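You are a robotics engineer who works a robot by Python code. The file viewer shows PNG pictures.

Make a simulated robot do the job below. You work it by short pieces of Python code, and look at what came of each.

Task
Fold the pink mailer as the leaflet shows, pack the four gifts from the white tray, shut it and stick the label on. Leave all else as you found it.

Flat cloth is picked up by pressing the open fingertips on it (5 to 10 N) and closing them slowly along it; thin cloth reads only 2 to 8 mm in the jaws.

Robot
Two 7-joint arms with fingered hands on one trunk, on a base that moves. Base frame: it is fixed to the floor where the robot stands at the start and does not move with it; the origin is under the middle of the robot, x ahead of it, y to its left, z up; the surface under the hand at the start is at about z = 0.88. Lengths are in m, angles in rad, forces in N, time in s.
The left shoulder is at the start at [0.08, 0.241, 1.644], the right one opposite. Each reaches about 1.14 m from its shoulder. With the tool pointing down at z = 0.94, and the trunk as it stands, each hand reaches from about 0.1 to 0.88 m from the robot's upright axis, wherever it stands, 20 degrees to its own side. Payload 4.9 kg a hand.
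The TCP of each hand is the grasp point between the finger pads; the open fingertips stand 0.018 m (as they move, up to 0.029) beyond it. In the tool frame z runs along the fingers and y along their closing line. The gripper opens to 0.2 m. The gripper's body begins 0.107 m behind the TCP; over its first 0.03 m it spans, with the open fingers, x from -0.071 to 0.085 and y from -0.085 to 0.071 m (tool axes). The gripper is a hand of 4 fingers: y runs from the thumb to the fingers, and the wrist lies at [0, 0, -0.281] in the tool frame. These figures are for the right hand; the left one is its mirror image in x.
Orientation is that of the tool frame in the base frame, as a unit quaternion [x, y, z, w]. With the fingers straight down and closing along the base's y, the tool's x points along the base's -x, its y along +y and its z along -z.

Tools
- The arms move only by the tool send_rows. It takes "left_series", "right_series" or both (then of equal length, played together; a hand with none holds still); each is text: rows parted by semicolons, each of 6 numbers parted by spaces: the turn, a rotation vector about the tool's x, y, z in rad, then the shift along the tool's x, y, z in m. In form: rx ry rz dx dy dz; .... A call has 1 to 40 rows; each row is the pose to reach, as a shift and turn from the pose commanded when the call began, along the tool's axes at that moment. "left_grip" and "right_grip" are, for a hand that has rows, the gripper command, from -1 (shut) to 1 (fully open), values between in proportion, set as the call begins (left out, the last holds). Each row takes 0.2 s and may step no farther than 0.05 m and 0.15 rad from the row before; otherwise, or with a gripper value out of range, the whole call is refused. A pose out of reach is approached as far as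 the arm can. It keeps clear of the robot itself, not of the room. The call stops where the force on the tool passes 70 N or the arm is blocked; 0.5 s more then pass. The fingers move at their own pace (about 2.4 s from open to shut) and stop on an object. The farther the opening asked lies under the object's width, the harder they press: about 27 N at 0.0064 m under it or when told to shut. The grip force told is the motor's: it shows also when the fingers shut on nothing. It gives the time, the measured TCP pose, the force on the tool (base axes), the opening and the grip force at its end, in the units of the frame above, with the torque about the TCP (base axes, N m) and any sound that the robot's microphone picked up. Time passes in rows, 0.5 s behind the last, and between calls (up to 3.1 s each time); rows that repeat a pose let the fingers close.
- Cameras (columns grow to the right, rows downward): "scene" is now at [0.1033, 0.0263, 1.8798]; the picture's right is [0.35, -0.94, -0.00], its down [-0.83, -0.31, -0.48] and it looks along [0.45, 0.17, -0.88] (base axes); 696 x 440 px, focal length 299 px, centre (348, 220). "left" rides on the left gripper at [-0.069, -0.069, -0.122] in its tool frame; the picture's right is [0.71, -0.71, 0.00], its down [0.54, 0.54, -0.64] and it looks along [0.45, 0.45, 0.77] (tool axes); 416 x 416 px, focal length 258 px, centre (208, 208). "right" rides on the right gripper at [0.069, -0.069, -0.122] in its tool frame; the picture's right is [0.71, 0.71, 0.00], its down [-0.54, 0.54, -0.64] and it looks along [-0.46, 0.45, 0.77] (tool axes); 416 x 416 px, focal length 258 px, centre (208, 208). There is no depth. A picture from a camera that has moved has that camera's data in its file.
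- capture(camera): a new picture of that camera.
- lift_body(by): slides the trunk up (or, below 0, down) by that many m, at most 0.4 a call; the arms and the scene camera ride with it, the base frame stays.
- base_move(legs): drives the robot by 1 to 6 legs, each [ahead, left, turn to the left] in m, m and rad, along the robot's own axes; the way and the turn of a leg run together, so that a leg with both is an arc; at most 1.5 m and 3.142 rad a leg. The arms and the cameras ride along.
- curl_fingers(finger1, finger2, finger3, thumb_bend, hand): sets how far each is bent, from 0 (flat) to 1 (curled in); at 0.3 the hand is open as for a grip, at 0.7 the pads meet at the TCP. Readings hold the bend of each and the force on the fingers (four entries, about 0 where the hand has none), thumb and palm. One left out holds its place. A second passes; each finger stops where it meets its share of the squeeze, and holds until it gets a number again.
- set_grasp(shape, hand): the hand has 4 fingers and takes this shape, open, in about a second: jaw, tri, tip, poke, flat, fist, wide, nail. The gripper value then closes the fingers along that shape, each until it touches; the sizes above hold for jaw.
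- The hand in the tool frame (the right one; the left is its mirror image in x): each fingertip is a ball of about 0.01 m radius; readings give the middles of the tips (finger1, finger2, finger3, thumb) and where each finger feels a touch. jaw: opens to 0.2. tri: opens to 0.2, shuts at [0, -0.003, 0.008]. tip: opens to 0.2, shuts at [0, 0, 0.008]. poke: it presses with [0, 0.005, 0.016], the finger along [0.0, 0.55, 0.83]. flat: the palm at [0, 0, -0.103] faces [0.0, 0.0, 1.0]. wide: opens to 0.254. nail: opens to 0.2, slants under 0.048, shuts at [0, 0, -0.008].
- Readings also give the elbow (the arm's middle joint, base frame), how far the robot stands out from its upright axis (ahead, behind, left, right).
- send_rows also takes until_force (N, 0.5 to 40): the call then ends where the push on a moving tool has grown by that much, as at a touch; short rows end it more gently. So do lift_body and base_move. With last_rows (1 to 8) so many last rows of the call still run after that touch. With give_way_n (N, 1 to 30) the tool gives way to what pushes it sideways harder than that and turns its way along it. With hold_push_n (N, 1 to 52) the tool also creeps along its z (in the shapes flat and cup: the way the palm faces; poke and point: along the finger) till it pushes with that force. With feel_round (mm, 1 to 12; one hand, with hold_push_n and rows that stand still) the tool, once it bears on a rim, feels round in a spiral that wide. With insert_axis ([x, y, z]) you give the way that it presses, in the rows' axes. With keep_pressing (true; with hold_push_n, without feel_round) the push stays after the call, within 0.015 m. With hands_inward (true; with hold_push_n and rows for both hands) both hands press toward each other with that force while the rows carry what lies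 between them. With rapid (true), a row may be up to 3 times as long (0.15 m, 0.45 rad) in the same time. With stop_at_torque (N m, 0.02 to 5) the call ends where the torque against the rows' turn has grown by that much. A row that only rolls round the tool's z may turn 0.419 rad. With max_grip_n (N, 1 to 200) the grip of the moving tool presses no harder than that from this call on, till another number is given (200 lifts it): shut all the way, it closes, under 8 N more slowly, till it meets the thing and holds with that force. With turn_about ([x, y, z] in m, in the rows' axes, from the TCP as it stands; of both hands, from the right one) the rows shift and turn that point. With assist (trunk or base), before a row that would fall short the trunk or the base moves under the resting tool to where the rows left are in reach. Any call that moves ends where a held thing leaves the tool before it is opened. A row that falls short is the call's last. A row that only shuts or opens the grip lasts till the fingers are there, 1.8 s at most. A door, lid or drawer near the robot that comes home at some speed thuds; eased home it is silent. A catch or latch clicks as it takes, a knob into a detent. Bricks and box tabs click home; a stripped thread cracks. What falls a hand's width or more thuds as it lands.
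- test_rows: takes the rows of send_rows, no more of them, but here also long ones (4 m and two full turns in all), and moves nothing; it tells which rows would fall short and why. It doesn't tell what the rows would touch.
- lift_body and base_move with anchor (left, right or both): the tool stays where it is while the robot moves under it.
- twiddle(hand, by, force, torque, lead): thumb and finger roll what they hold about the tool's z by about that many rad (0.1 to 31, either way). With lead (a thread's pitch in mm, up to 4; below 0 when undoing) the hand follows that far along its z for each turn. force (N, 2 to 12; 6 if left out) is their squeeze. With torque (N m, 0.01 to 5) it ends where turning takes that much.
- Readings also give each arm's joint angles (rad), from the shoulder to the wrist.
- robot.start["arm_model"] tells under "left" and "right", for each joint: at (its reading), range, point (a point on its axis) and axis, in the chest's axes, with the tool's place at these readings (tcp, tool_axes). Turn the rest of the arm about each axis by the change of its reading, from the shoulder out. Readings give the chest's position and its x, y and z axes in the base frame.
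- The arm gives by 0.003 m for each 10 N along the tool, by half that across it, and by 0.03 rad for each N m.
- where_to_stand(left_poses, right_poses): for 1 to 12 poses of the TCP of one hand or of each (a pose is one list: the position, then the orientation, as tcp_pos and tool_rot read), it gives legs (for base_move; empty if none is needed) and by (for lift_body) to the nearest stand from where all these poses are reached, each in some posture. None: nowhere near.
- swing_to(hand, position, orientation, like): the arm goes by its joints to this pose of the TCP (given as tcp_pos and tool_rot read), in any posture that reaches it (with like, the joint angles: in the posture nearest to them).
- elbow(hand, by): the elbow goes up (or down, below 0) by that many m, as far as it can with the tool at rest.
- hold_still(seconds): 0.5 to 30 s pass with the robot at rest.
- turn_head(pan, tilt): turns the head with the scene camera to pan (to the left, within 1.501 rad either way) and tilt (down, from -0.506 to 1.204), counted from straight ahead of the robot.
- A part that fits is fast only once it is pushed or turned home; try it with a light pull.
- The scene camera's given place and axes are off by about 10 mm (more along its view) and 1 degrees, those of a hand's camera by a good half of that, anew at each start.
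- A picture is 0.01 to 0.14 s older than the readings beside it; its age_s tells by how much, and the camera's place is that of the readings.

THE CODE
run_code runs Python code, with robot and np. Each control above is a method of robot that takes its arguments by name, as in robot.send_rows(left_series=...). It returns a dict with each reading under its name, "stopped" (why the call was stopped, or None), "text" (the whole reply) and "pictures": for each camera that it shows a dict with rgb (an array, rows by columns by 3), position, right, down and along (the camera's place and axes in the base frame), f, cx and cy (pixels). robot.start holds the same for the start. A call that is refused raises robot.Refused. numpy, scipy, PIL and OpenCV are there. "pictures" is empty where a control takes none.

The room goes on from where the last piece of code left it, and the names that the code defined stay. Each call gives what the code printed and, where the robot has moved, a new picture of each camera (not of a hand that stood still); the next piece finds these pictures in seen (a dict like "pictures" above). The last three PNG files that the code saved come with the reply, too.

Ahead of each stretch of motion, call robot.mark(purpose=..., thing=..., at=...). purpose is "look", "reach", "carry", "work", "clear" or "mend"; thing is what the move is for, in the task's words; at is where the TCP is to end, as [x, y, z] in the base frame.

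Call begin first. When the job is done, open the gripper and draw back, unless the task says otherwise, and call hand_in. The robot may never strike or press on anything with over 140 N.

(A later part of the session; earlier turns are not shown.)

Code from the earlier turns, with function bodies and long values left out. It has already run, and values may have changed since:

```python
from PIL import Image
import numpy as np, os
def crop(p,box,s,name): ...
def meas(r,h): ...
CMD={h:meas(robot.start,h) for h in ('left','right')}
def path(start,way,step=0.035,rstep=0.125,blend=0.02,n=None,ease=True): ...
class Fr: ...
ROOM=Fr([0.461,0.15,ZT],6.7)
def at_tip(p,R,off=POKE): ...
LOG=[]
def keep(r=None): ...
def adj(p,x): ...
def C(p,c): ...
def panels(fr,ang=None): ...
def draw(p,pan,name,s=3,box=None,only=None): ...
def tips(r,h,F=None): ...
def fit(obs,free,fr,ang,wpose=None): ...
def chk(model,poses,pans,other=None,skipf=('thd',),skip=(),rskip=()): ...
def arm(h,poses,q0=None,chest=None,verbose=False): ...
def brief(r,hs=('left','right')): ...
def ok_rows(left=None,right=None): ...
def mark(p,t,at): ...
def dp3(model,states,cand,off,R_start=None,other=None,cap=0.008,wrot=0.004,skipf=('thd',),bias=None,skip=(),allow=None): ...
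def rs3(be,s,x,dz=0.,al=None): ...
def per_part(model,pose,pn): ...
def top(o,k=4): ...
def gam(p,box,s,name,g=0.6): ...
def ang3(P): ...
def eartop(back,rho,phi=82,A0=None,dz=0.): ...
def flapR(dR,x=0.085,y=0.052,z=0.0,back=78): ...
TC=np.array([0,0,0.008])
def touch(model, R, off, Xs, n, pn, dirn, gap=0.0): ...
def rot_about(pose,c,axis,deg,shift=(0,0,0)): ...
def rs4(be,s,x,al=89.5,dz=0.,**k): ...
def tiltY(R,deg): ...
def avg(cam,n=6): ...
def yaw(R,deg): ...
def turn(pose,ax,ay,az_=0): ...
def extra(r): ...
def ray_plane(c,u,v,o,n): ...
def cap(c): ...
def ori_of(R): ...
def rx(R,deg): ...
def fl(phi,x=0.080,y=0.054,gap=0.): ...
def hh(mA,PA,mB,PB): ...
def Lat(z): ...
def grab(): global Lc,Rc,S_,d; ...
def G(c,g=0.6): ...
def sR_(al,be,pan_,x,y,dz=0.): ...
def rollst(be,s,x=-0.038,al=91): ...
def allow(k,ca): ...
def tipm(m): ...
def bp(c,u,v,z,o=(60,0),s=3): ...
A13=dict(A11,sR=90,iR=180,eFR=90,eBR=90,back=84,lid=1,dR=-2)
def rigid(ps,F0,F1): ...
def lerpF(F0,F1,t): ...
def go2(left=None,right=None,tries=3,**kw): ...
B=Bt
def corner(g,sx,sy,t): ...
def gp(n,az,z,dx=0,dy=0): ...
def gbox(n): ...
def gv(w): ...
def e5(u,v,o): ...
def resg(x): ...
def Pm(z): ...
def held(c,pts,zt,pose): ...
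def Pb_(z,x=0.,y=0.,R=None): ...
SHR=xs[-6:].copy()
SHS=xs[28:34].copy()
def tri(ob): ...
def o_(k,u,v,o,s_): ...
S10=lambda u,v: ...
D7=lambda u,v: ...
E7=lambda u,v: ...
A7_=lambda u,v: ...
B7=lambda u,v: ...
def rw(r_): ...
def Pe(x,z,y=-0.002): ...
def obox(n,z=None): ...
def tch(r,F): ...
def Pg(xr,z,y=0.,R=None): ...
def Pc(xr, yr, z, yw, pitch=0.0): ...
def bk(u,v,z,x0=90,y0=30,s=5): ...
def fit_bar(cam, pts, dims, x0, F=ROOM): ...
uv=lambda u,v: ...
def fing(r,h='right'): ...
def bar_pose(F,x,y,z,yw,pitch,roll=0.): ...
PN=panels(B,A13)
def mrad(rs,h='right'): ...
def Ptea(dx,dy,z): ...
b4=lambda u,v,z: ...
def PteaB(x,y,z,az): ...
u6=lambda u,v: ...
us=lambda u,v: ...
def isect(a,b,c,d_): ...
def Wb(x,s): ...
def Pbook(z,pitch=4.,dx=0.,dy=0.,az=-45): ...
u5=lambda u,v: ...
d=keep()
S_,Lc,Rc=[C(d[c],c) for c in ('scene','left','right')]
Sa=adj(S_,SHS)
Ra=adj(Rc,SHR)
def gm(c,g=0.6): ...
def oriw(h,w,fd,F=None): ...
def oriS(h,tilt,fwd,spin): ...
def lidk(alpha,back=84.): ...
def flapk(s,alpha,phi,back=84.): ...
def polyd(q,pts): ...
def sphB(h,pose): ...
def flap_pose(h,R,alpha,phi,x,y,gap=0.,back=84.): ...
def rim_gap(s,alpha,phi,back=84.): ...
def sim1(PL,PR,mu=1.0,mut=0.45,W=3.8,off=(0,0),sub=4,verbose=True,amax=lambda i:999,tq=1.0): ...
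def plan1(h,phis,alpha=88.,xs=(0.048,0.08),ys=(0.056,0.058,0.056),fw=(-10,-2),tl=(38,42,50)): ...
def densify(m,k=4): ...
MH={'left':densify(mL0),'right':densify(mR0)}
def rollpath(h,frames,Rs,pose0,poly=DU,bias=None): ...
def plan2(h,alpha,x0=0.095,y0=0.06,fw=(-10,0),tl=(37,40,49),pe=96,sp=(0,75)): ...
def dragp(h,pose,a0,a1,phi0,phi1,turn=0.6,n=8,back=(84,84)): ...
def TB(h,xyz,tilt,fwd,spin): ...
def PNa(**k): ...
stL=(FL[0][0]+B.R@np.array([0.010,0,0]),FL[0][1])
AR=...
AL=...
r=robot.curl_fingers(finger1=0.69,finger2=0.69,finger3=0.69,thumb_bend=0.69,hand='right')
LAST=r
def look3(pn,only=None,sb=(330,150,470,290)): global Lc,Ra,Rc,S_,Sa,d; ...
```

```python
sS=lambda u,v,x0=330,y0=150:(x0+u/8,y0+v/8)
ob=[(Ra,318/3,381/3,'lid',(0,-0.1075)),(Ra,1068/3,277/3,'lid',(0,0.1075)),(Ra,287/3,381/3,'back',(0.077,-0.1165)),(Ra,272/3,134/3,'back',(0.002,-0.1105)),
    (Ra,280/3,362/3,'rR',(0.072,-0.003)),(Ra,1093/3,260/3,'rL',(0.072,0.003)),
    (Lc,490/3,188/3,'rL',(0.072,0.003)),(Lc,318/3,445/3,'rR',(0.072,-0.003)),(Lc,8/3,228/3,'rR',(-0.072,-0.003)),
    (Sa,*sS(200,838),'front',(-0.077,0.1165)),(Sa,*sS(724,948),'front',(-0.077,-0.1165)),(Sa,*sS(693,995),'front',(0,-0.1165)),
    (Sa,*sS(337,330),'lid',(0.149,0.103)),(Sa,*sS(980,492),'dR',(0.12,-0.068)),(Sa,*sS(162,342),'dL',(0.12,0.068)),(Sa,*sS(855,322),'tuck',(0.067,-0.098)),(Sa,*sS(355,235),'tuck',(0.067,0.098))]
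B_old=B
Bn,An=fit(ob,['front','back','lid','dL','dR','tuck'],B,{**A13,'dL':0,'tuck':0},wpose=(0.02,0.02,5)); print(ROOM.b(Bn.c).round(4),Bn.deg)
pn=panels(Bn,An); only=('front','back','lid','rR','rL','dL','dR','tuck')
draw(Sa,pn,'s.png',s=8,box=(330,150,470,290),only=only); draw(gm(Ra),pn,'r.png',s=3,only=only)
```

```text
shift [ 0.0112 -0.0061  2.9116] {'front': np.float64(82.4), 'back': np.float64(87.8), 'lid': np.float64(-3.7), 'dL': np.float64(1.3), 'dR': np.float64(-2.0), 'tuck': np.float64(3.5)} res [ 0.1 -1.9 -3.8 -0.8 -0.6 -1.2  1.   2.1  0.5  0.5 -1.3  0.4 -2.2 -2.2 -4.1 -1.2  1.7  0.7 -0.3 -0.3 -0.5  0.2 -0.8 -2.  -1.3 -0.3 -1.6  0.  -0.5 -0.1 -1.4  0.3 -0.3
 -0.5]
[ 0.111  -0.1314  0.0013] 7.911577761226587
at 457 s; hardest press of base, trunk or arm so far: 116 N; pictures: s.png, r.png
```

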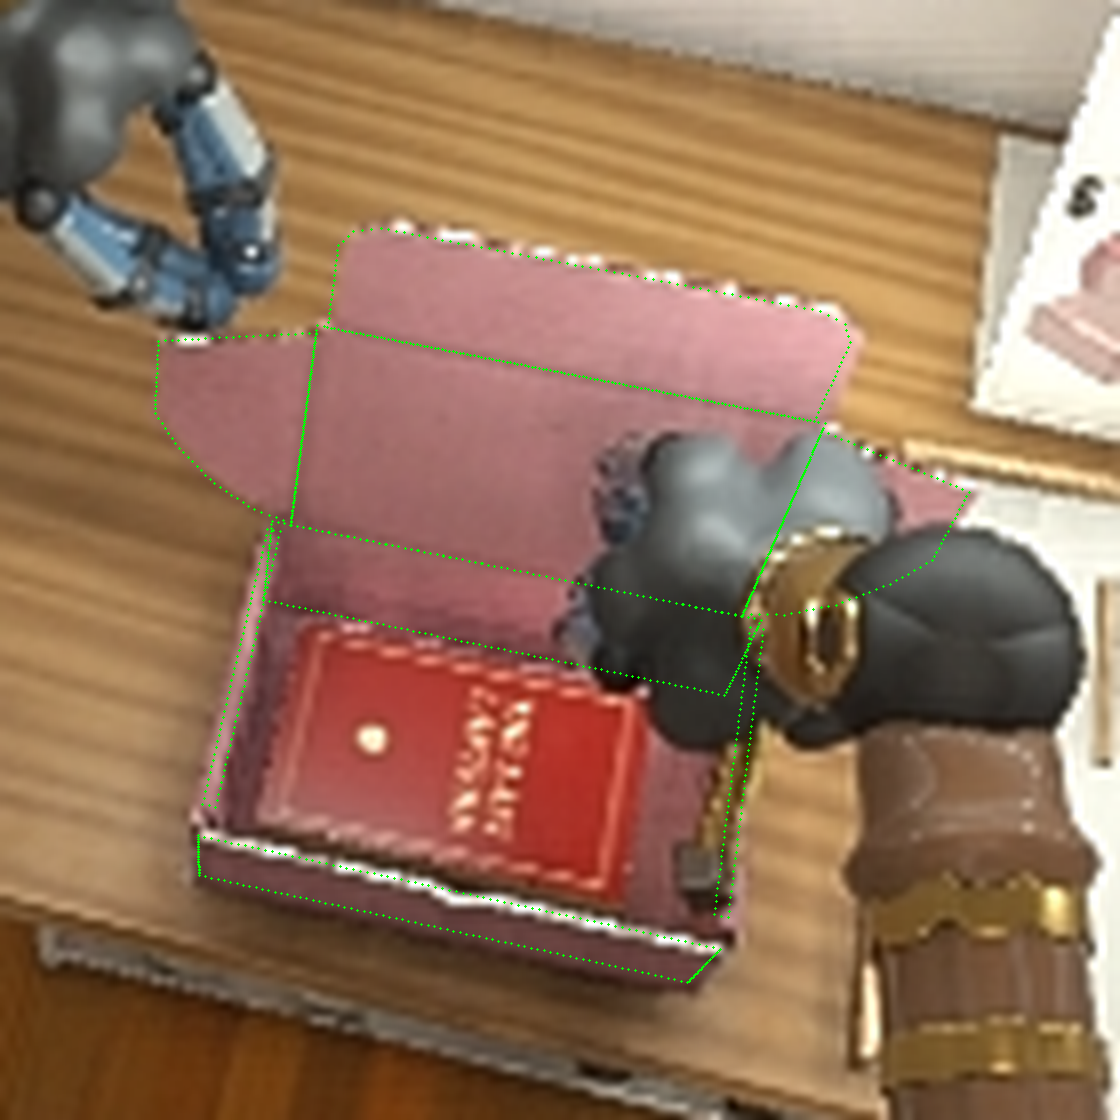

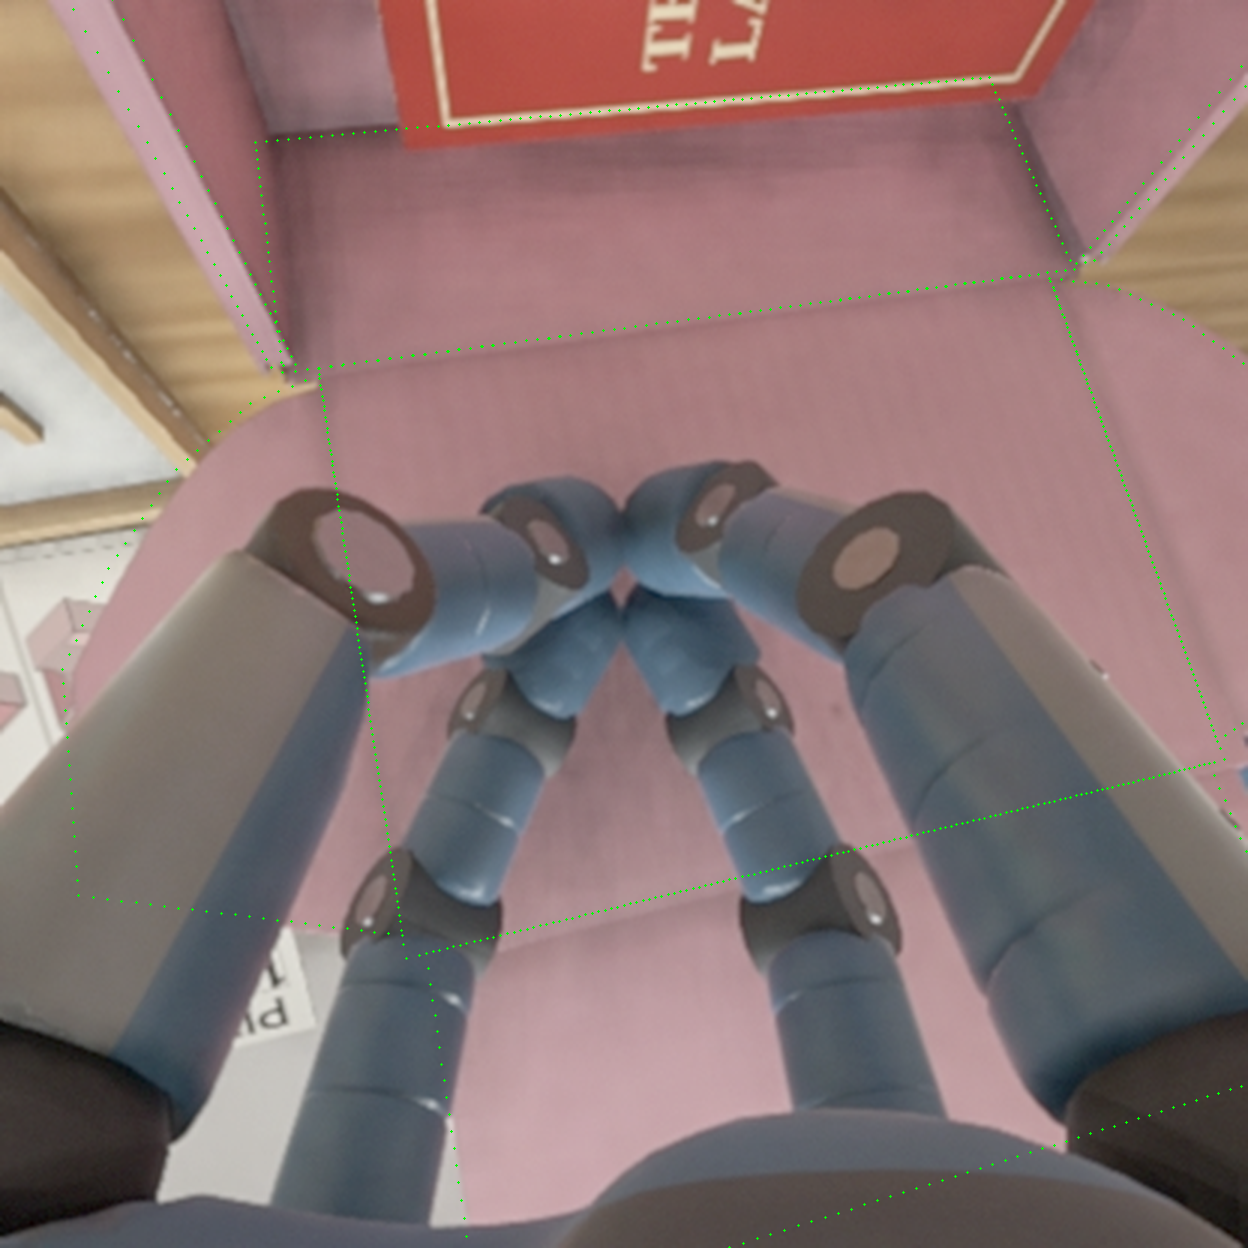

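```python
for i,L_ in enumerate(LOG):
    r=L_['r']
    if 250<r['time']<345: print(i,r['time'],'L',B.b(r['left_tcp_pos']).round(3),r['left_finger forces'],r['left_force'],'R',B.b(r['right_tcp_pos']).round(3),r['right_finger forces'],r['right_force'])
a_=[L_ for L_ in LOG[-4:] if abs(L_['r']['time']-453.3)<0.1][0]; b_=LOG[-1]
im=np.concatenate([np.array(Image.fromarray(x_['scene']['rgb']).crop((340,165,460,285)).resize((840,840),Image.LANCZOS)) for x_ in (a_,b_)],1); Image.fromarray(im).save('s.png'); print(a_['r'].get('right_touch'))
```

```text
56 251.1 L [-0.098  0.232  0.045] [22.0, 0.0, 3.7, 0.0, 14.5, 0.0] [-5.4, -10.9, 33.5] R [-0.077  0.073  0.022] [0.0, 27.8, 0.0, 0.0, 14.7, 0.1] [-5.8, 5.1, 34.3]
57 252.2 L [-0.096  0.232  0.041] [36.5, 0.1, 4.5, 0.1, 13.3, 0.0] [-7.6, -10.0, 47.9] R [-0.077  0.073  0.023] [0.1, 26.2, 0.0, 0.0, 14.7, 0.1] [-4.3, 4.5, 34.1]
58 253.4 L [-0.094  0.229  0.036] [50.4, 0.1, 6.4, 0.1, 10.6, 0.0] [-9.3, -6.8, 60.3] R [-0.077  0.073  0.023] [0.0, 25.9, 0.0, 0.1, 15.1, 0.0] [-4.1, 4.6, 33.3]
59 254.6 L [-0.094  0.227  0.037] [48.8, 0.1, 9.1, 0.0, 1.9, 0.0] [-8.3, 6.1, 50.0] R [-0.077  0.073  0.023] [0.1, 25.5, 0.1, 0.0, 15.6, 0.0] [-5.1, 1.7, 34.1]
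60 255.9 L [-0.098  0.227  0.056] [0.0, 0.0, 4.4, 0.0, 1.9, 0.0] [-3.2, 2.6, 0.1] R [-0.076  0.073  0.023] [0.0, 27.0, 0.0, 0.0, 15.5, 0.1] [-8.2, 0.6, 36.6]
61 258.1 L [-0.096  0.227  0.044] [38.4, 0.1, 5.8, 0.0, 2.8, 0.0] [-5.6, -3.7, 42.5] R [-0.077  0.073  0.023] [0.0, 25.8, 0.1, 0.0, 15.4, 0.0] [-4.2, 4.1, 35.2]
62 259.4 L [-0.101  0.228  0.104] [0.0, 0.0, 26.0, 0.1, 0.1, 0.1] [-5.8, 1.0, 16.6] R [-0.075  0.073  0.023] [0.0, 6.2, 0.0, 0.0, 0.1, 0.0] [-2.8, -0.1, 6.4]
63 262.7 L [-0.091  0.216  0.144] [0.0, 0.0, 0.0, 0.0, 0.0, 0.0] [-0.1, 0.6, 0.5] R [-0.119  0.016  0.147] [0.0, 0.0, 0.0, 0.0, 0.1, 0.0] [0.3, -0.1, -0.1]
64 268.1 L [-0.065  0.151  0.11 ] [0.1, 0.1, 0.1, 0.0, 0.0, 0.0] [-0.8, 0.9, 0.1] R [-0.055 -0.012  0.175] [0.0, 0.0, 0.0, 0.0, 0.0, 0.0] [0.2, -0.9, 0.1]
65 272.7 L [-0.056  0.143  0.024] [0.0, 0.0, 19.2, 0.0, 44.5, 0.0] [-9.1, 5.8, 40.7] R [-0.011 -0.07   0.173] [0.0, 0.0, 0.0, 0.0, 0.0, 0.0] [-0.9, 0.2, 1.1]
66 275.2 L [-0.055  0.143  0.024] [0.1, 0.1, 19.3, 0.0, 44.1, 0.1] [-8.5, 5.7, 38.5] R [-0.136 -0.072  0.132] [0.1, 0.1, 0.1, 0.1, 0.0, 0.0] [-0.1, 0.3, 0.2]
67 282.9 L [-0.055  0.143  0.024] [0.0, 0.0, 10.4, 0.0, 49.8, 0.1] [-8.3, 6.6, 40.9] R [-0.114  0.012  0.152] [0.0, 0.0, 0.1, 0.0, 1.8, 0.1] [-0.1, -1.9, 0.5]
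68 286.5 L [-0.055  0.143  0.024] [0.1, 0.0, 15.4, 0.0, 45.8, 0.1] [-8.8, 4.9, 39.5] R [-0.112  0.041  0.095] [0.1, 0.0, 0.0, 0.1, 1.8, 0.1] [0.0, -0.5, 1.1]
69 294.9 L [-0.054  0.148  0.022] [0.1, 0.1, 0.1, 0.1, 35.9, 0.0] [-4.9, 6.5, 27.1] R [-0.115  0.023  0.061] [0.0, 0.0, 0.0, 0.0, 3.3, 0.1] [1.1, 1.5, 2.9]
70 297.2 L [-0.053  0.145  0.021] [0.0, 0.0, 17.5, 0.0, 20.5, 0.0] [-3.8, -1.5, 22.2] R [-0.118  0.001  0.055] [0.0, 0.1, 0.0, 0.0, 10.4, 0.1] [0.9, 7.6, 7.8]
71 298.5 L [-0.05   0.142  0.025] [0.1, 0.1, 0.0, 0.0, 12.6, 0.0] [-0.6, -2.6, 8.1] R [-0.118 -0.003  0.058] [0.1, 0.0, 0.0, 0.0, 5.6, 0.0] [-1.1, 6.1, 0.7]
72 301.8 L [-0.051  0.145  0.022] [0.0, 0.0, 0.7, 0.0, 39.2, 0.0] [-9.4, 4.4, 36.8] R [-0.121 -0.003  0.051] [0.0, 0.0, 0.1, 0.1, 5.6, 0.1] [0.8, 4.9, 2.2]
73 303.7 L [-0.05   0.142  0.022] [16.4, 0.0, 5.8, 0.1, 26.1, 0.0] [-6.6, -1.7, 32.3] R [-0.122 -0.017  0.062] [0.0, 0.0, 0.1, 0.1, 10.4, 0.0] [1.7, 11.9, -3.6]
74 310.0 L [-0.049  0.142  0.022] [0.0, 0.0, 24.6, 0.0, 33.9, 0.0] [-6.6, 1.8, 36.6] R [-0.094  0.002  0.028] [0.0, 0.0, 0.0, 0.1, 5.6, 0.0] [0.1, 4.3, 4.2]
75 314.1 L [-0.048  0.142  0.021] [0.1, 0.1, 32.8, 0.0, 40.0, 0.1] [-7.8, 0.9, 44.3] R [-0.095 -0.019  0.037] [0.0, 0.1, 0.1, 0.0, 9.2, 0.1] [1.6, 9.7, -1.2]
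76 317.6 L [-0.048  0.142  0.021] [0.1, 0.0, 31.8, 0.0, 38.6, 0.1] [-3.9, 0.2, 42.5] R [-0.116 -0.02   0.04 ] [10.8, 0.1, 0.0, 0.0, 10.0, 0.0] [0.0, 9.2, 17.8]
77 324.7 L [0.05  0.037 0.035] [0.0, 0.1, 0.0, 0.1, 0.0, 0.0] [-0.3, -1.0, -0.2] R [-0.04  -0.105  0.062] [0.0, 0.0, 0.0, 0.0, 0.0, 0.0] [-0.2, 0.4, -0.1]
78 327.2 L [-0.033  0.236  0.156] [0.1, 0.0, 0.0, 0.0, 0.0, 0.0] [-0.2, 0.8, -0.3] R [-0.046 -0.239  0.147] [0.0, 0.0, 0.0, 0.1, 0.1, 0.1] [0.3, -0.3, -0.3]
79 328.1 L [-0.033  0.235  0.156] [0.0, 0.1, 0.0, 0.0, 0.1, 0.0] [0.3, -0.7, 0.9] R [-0.046 -0.238  0.147] [0.0, 0.1, 0.0, 0.1, 0.0, 0.0] [-0.2, -0.1, 0.3]
80 331.1 L [-0.033  0.236  0.156] [0.1, 0.1, 0.1, 0.1, 0.0, 0.1] [-0.3, 0.5, 0.0] R [-0.006 -0.437  0.07 ] [0.0, 0.0, 0.0, 0.0, 0.0, 0.1] [-0.5, 0.0, -0.3]
81 333.7 L [-0.033  0.235  0.156] [0.0, 0.0, 0.1, 0.0, 0.1, 0.1] [-0.4, 0.4, 0.2] R [-0.004 -0.431  0.026] [0.0, 0.0, 0.8, 0.0, 0.0, 0.0] [0.3, -0.3, 0.7]
82 335.4 L [-0.033  0.236  0.156] [0.0, 0.0, 0.0, 0.0, 0.0, 0.1] [-0.6, -0.3, 0.6] R [-0.004 -0.431  0.026] [9.8, 7.2, 7.3, 0.1, 9.9, 0.1] [-0.2, 0.2, -1.0]
83 339.2 L [-0.034  0.237  0.156] [0.0, 0.0, 0.1, 0.1, 0.0, 0.0] [0.1, 0.8, 0.0] R [-0.001  0.004  0.036] [15.1, 12.5, 12.2, 0.0, 15.4, 0.0] [-0.6, 0.5, -1.3]
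84 341.9 L [-0.033  0.237  0.156] [0.0, 0.0, 0.0, 0.1, 0.1, 0.1] [0.5, 0.3, 0.5] R [-0.002  0.003  0.037] [0.0, 0.1, 0.0, 0.0, 0.0, 0.1] [0.5, -0.2, 0.5]
[None, None, [-0.067, 0.005, -0.0042], None]
at 457 s; hardest press of base, trunk or arm so far: 116 N; pictures: s.png
```

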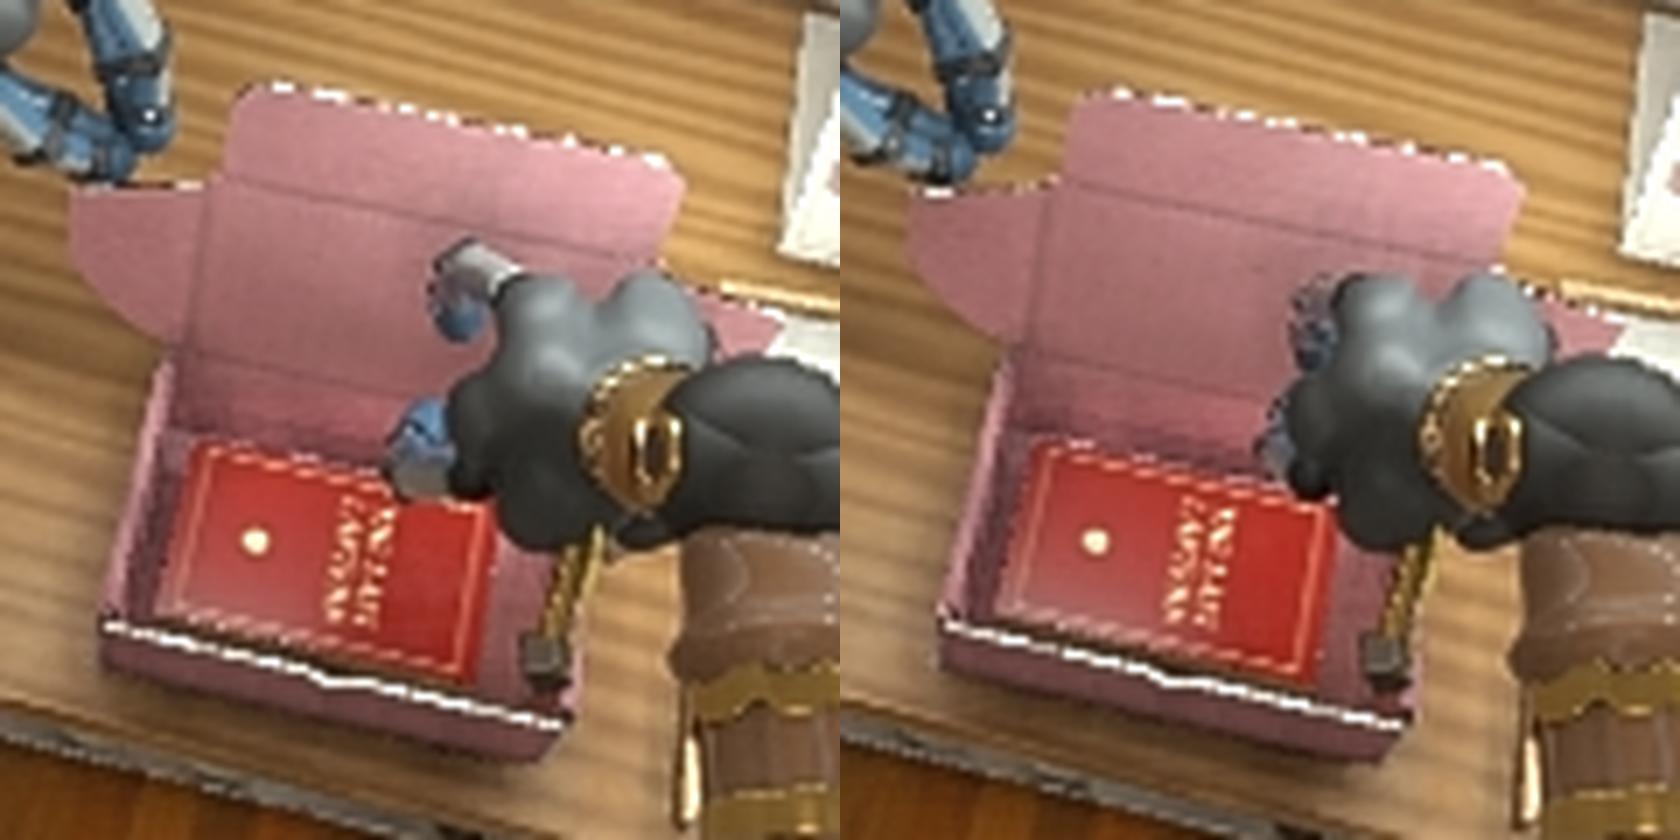

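```python
B=Fr(Bn.w(-0.0005,0.0015,0),Bn.deg); BK=87.
A14={**A13,'front':83.,'back':BK,'lid':-2.5,'dL':1,'dR':-2,'tuck':3}
def PNa(**k): return panels(B,{**A14,**k})
lidk.__defaults__=(BK,); flapk.__defaults__=(BK,); flap_pose.__defaults__=(0.,BK); rim_gap.__defaults__=(BK,); dragp.__defaults__=(0.6,8,(BK,BK))
PN=PNa()
phs,FL,infL=plan2('left',87.,x0=0.102,y0=0.059,fw=(-1,5),tl=(34,38,47),sp=(-2,73))
Rbk=CMD['right'][1]; Hh,u_,n_=lidk(86.5); X0=B.b(CMD['right'][0]+Rbk@TC)
Xb=touch(MH['right'],Rbk,TC,B.w(*X0),'lid',PNa(lid=-0.5),-B.R@n_,0.001); bkR=at_tip(Xb,Rbk,TC); print('back',B.b(Xb).round(3),X0.round(3))
print(B.b(CMD['left'][0]+CMD['left'][1]@TC).round(3),[B.b(p[0]+p[1]@TC).round(3) for p in FL])
PL=FL[:9]; PR=path(CMD['right'],[bkR],n=2)
a=arm('left',FL); print(a,chk(MH['left'],FL,[PNa(lid=0,dL=p_) for p_ in phs],skipf=(),skip=('dL',)))
assert a['margin'][0]>0.2 and a['wall']>0.015 and a['furn']>0.015 and ok_rows(left=PL,right=PR)
mark('work','mailer lid flaps',FL[-1][0])
r=go2(left=PL,right=PR); brief(r); print(r.get('left_touch'),r.get('right_touch'))
```

```text
back [ 0.06  -0.048  0.162] [ 0.051 -0.048  0.163]
[0.144 0.164 0.176] [array([0.131, 0.166, 0.176]), array([0.12 , 0.17 , 0.174]), array([0.108, 0.172, 0.172]), array([0.096, 0.171, 0.169]), array([0.084, 0.169, 0.167]), array([0.073, 0.165, 0.164]), array([0.063, 0.159, 0.162]), array([0.054, 0.151, 0.159]), array([0.047, 0.143, 0.156]), array([0.041, 0.133, 0.154]), array([0.036, 0.123, 0.152])]
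{'margin': (0.28, 6, 3), 'err': np.float64(0.0), 'wall': np.float64(0.027), 'furn': np.float64(0.035), 'q': array([-0.22,  0.1 ,  0.54,  1.45,  0.77, -1.62, -0.5 ])} {'pan': (0.0154, 'lid', 'f2m', 10), 'room': {'wall': (0.032, 'wrist', 5)}}
t 459.1 stopped None
  left [0.6106, 0.1857, 1.0445] F [2.0, 0.7, 0.8] ff [1.3, 0.0, 0.0, 0.0, 0.0, 0.1] w 0.0005 q [-0.188, 0.127, 0.524, 1.471, 0.698, -1.665, -0.735] elb [0.1722, 0.2455, 1.285]
  right [0.6439, -0.0095, 1.05] F [-0.8, -0.1, -0.6] ff [0.0, 1.2, 0.0, 0.0, 0.1, 0.0] w 0.0035 q [-0.545, -0.017, 0.211, 1.696, 0.145, -1.082, -0.637] elb [0.1142, -0.2312, 1.2742]
[[-0.0491, -0.0052, -0.0276], None, None, None] [None, [-0.0041, 0.0394, -0.004], None, None]
at 459 s; hardest press of base, trunk or arm so far: 116 N; pictures: scene, right, left
```

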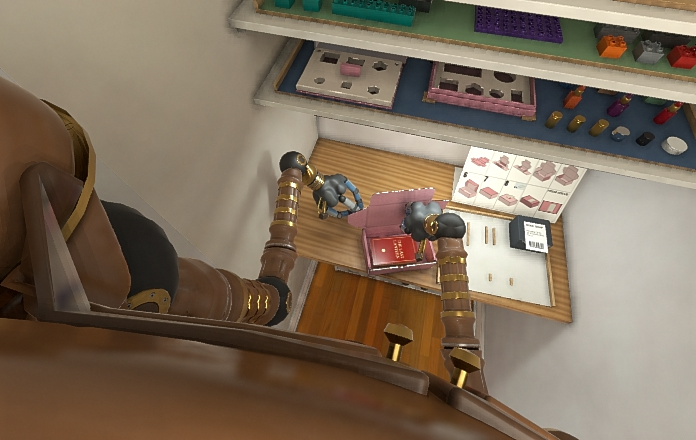

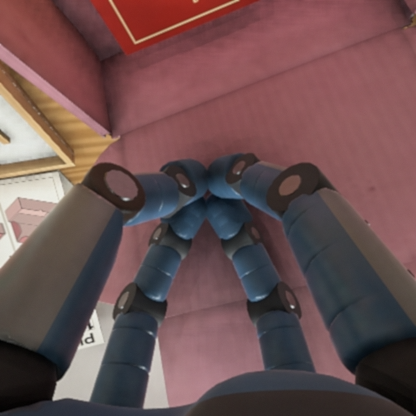

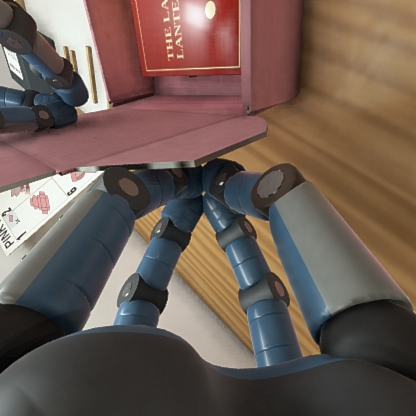

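```python
d=keep(); S_,Lc,Rc=[C(d[c],c) for c in ('scene','left','right')]; Sa=adj(S_,SHS); Ra=adj(Rc,SHR)
crop(d['scene'],(330,160,470,290),9,'s.png')
Image.fromarray(gm(Ra)['rgb']).resize((1248,1248),Image.LANCZOS).save('r.png'); Image.fromarray(gm(Lc)['rgb']).resize((1248,1248),Image.LANCZOS).save('l.png')
```

```text
at 459 s; hardest press of base, trunk or arm so far: 116 N; pictures: s.png, r.png, l.png
```

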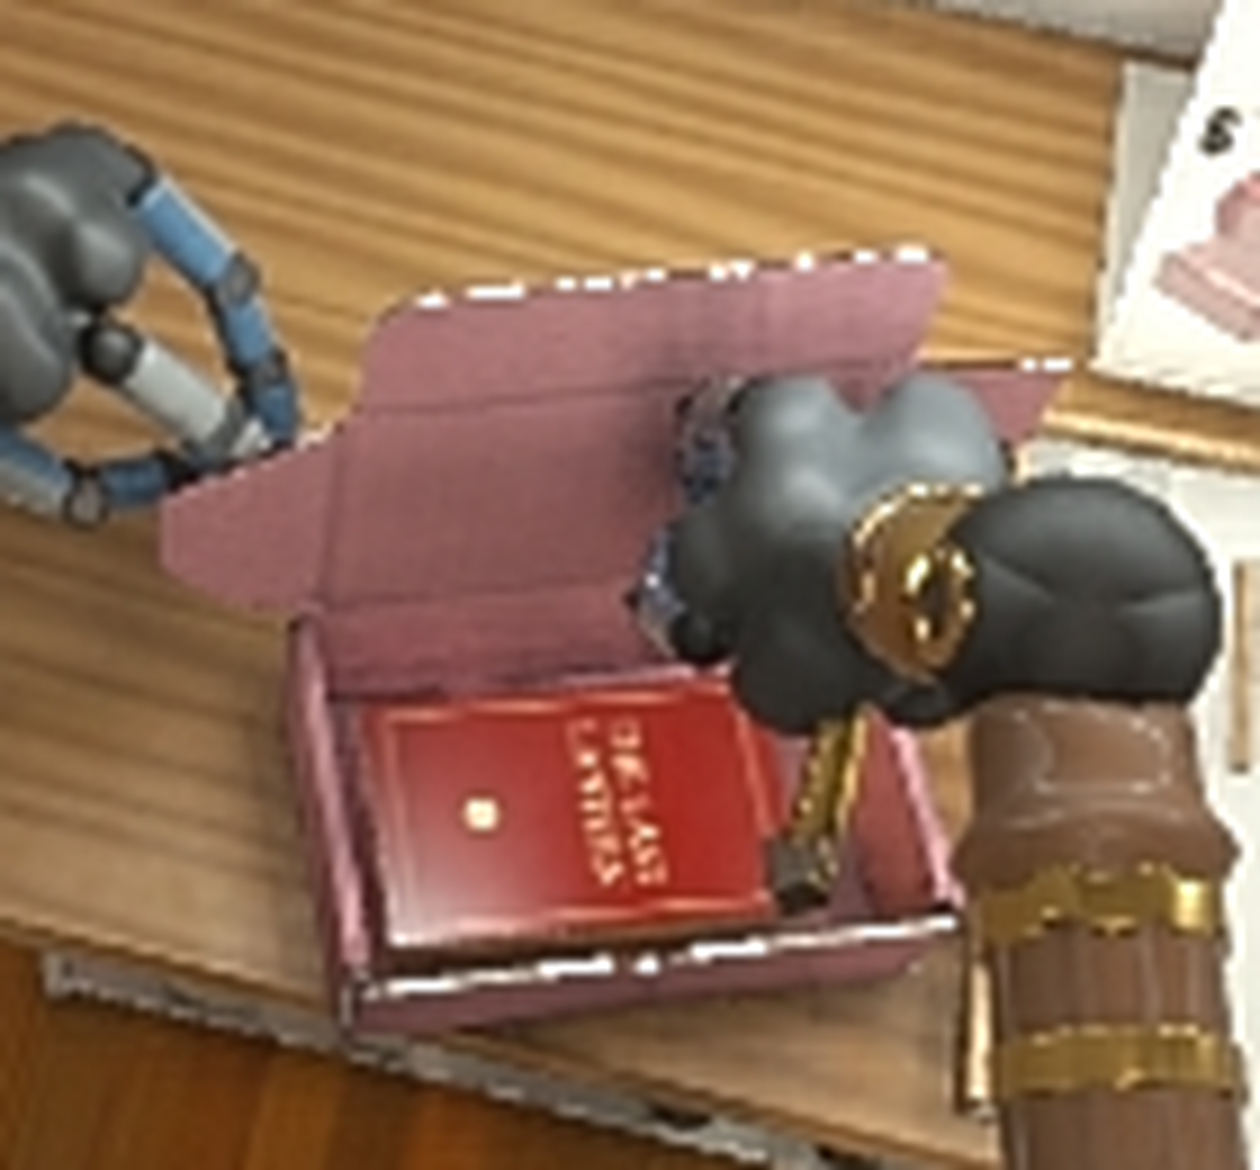

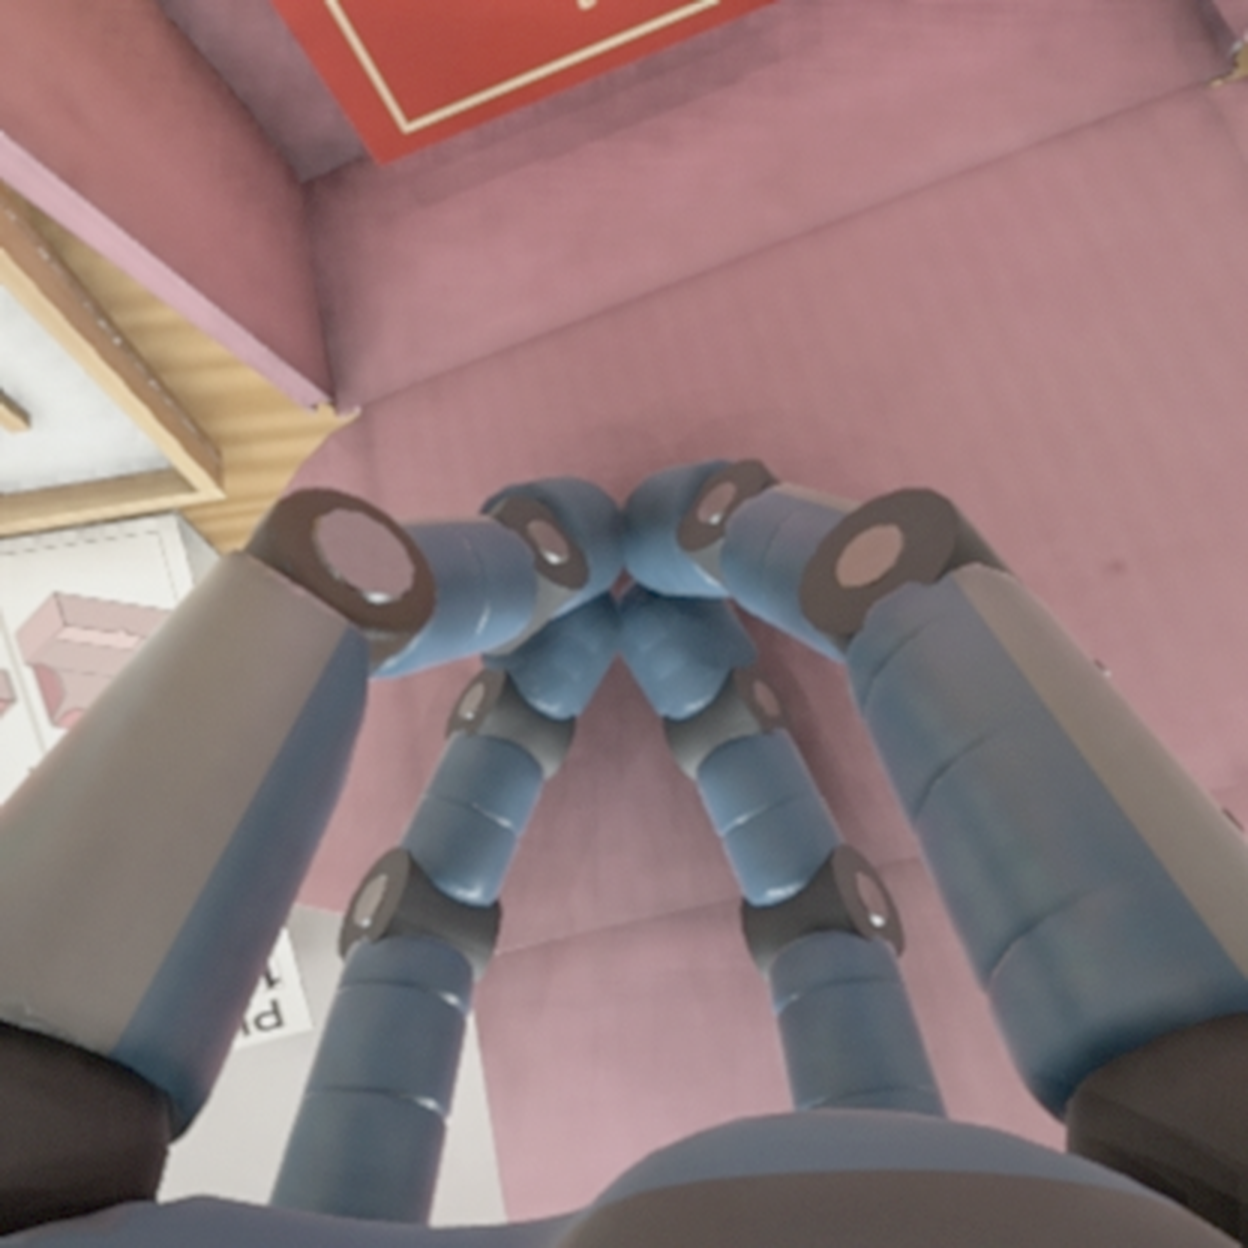

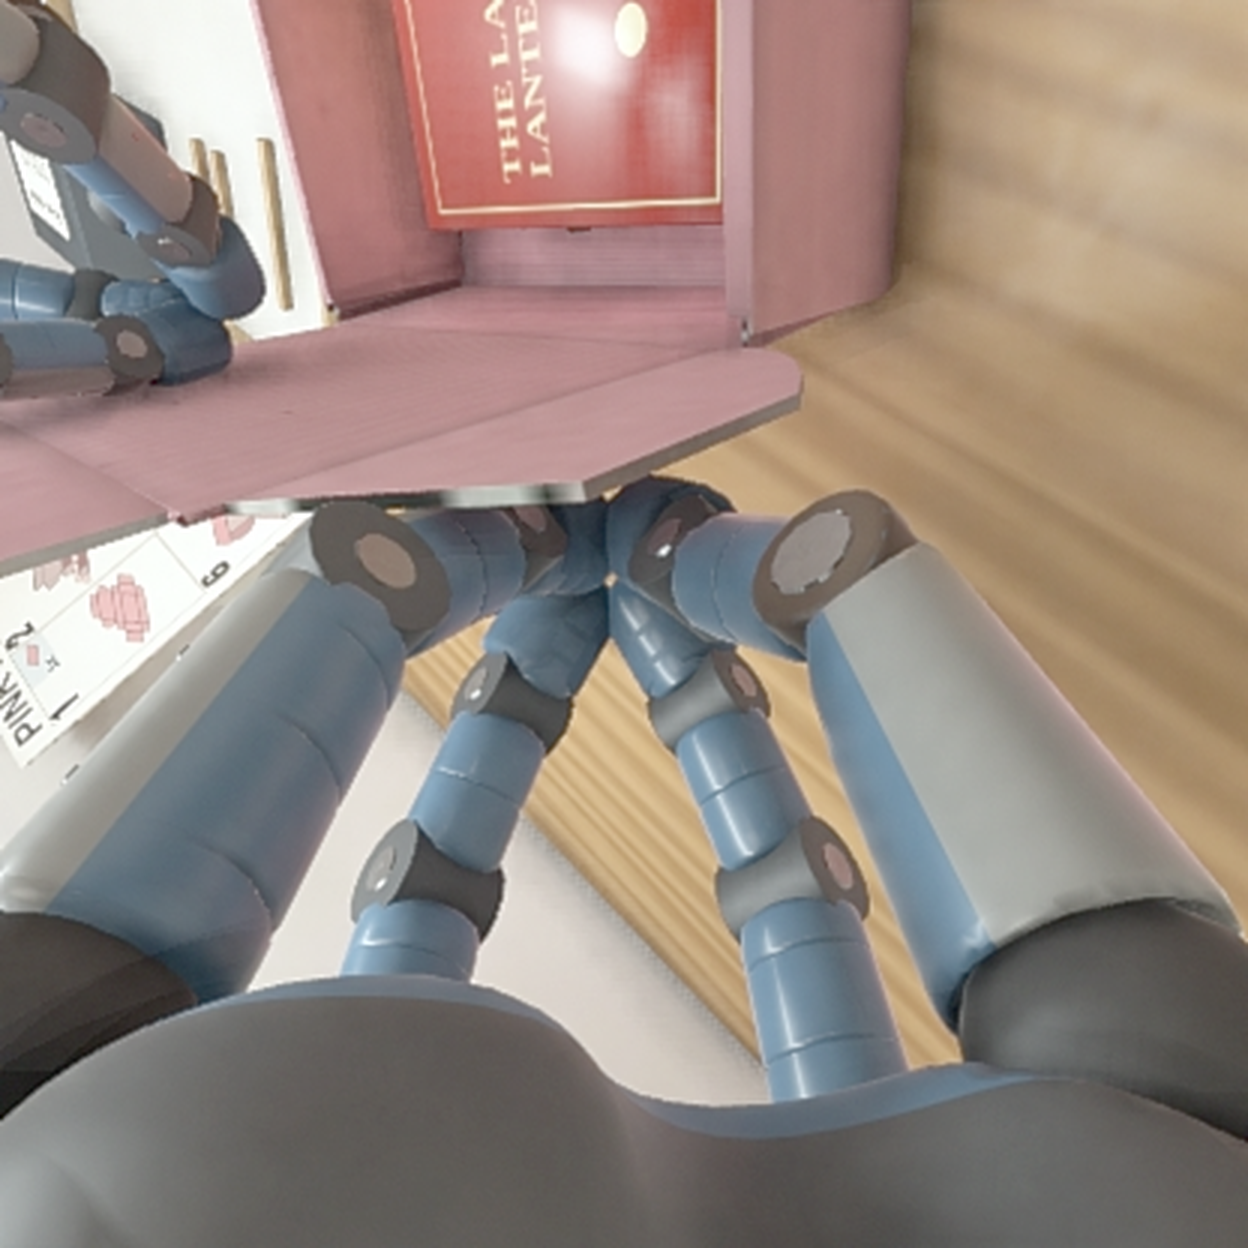

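```python
s9=lambda u,v:(330+u/9,160+v/9)
ob=[(Ra,360/3,410/3,'lid',(0,-0.1075)),(Ra,1212/3,83/3,'lid',(0,0.1075)),(Ra,303/3,183/3,'back',(0.002,-0.1105)),(Ra,322/3,404/3,'rR',(0.072,-0.003)),(Ra,1238/3,45/3,'rL',(0.072,0.003)),
    (Lc,738/3,320/3,'rL',(0.072,0.003)),(Lc,330/3,306/3,'rR',(0.072,-0.003)),(Lc,464/3,287/3,'back',(0.002,-0.1105)),(Lc,583/3,490/3,'dL',(0.12,0.068)),(Lc,801/3,400/3,'dL',(0.068,0.068)),(Lc,178/3,518/3,'lid',(0.149,0.1075)),(Lc,893/3,287/3,'sL',(0.0755,0.002)),
    (Sa,*s9(362,992),'front',(-0.077,0.1165)),(Sa,*s9(960,918),'front',(-0.077,-0.1165)),(Sa,*s9(345,1038),'front',(0,0.1185)),(Sa,*s9(905,970),'front',(0,-0.1165)),
    (Sa,*s9(355,412),'lid',(0.149,0.103)),(Sa,*s9(1076,368),'dR',(0.12,-0.068)),(Sa,*s9(163,500),'dL',(0.12,0.068)),(Sa,*s9(940,252),'tuck',(0.067,-0.098)),(Sa,*s9(385,312),'tuck',(0.067,0.098))]
Bn,An=fit(ob,['front','back','lid','dL','dR','tuck'],Fr(B.w(0,-0.03,0),B.deg+18),{**A14,'dL':20},wpose=(0.05,0.05,20)); print(ROOM.b(Bn.c).round(4),Bn.deg)
pn=panels(Bn,An); only=('front','back','lid','rR','rL','dL','dR','tuck')
draw(Sa,pn,'s.png',s=8,box=(330,160,470,290),only=only); draw(gm(Lc),pn,'l.png',s=3,only=only)
print([ROOM.b(v).round(3) for v in pn['base'][0]])
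for h in ('left','right'):
    p,R=meas(LAST,h); t=[t for t in LAST[h+'_touch'] if t is not None][0]; w_=p+R@np.array(t); print(h,Bn.b(w_).round(4),[(n_,((w_-pn[n_][1][:3,3])@pn[n_][1][:3,:3]).round(4)) for n_ in ('dL','lid')],LAST[h+'_moment'])
```

```text
shift [-0.0102  0.0032  2.6233] {'front': np.float64(83.1), 'back': np.float64(87.9), 'lid': np.float64(-0.6), 'dL': np.float64(5.0), 'dR': np.float64(-1.3), 'tuck': np.float64(2.5)} res [-0.4 -1.9 -4.6 -1.2  2.2  1.4  0.2  0.1 -0.3  0.2  0.1 -1.8 -0.8 -1.8  2.3 -0.3 -0.1  0.4  0.2 -0.8 -0.  -0.  -0.9 -0.3  0.3  0.2 -1.2  0.1 -0.2 -0.8 -1.  -1.3 -0.4
  0.5 -1.7  0.7 -0.5 -0.7 -1.1  0.2 -0.8  0.4]
[ 0.1005 -0.1602  0.0013] 28.5348680647159
[array([ 0.074, -0.297,  0.001]), array([ 0.214, -0.241,  0.001]), array([ 0.127, -0.023,  0.001]), array([-0.013, -0.079,  0.001])]
left [0.0805 0.1492 0.2081] [('dL', array([0.1311, 0.0419, 0.0001])), ('lid', array([0.1311, 0.1492, 0.0037]))] [-0.07, 0.05, -0.02]
right [ 0.079  -0.0286  0.1937] [('dL', array([ 0.1167, -0.1352,  0.0165])), ('lid', array([ 0.1167, -0.0286,  0.0046]))] [0.07, 0.01, 0.03]
at 459 s; hardest press of base, trunk or arm so far: 116 N; pictures: s.png, l.png
```

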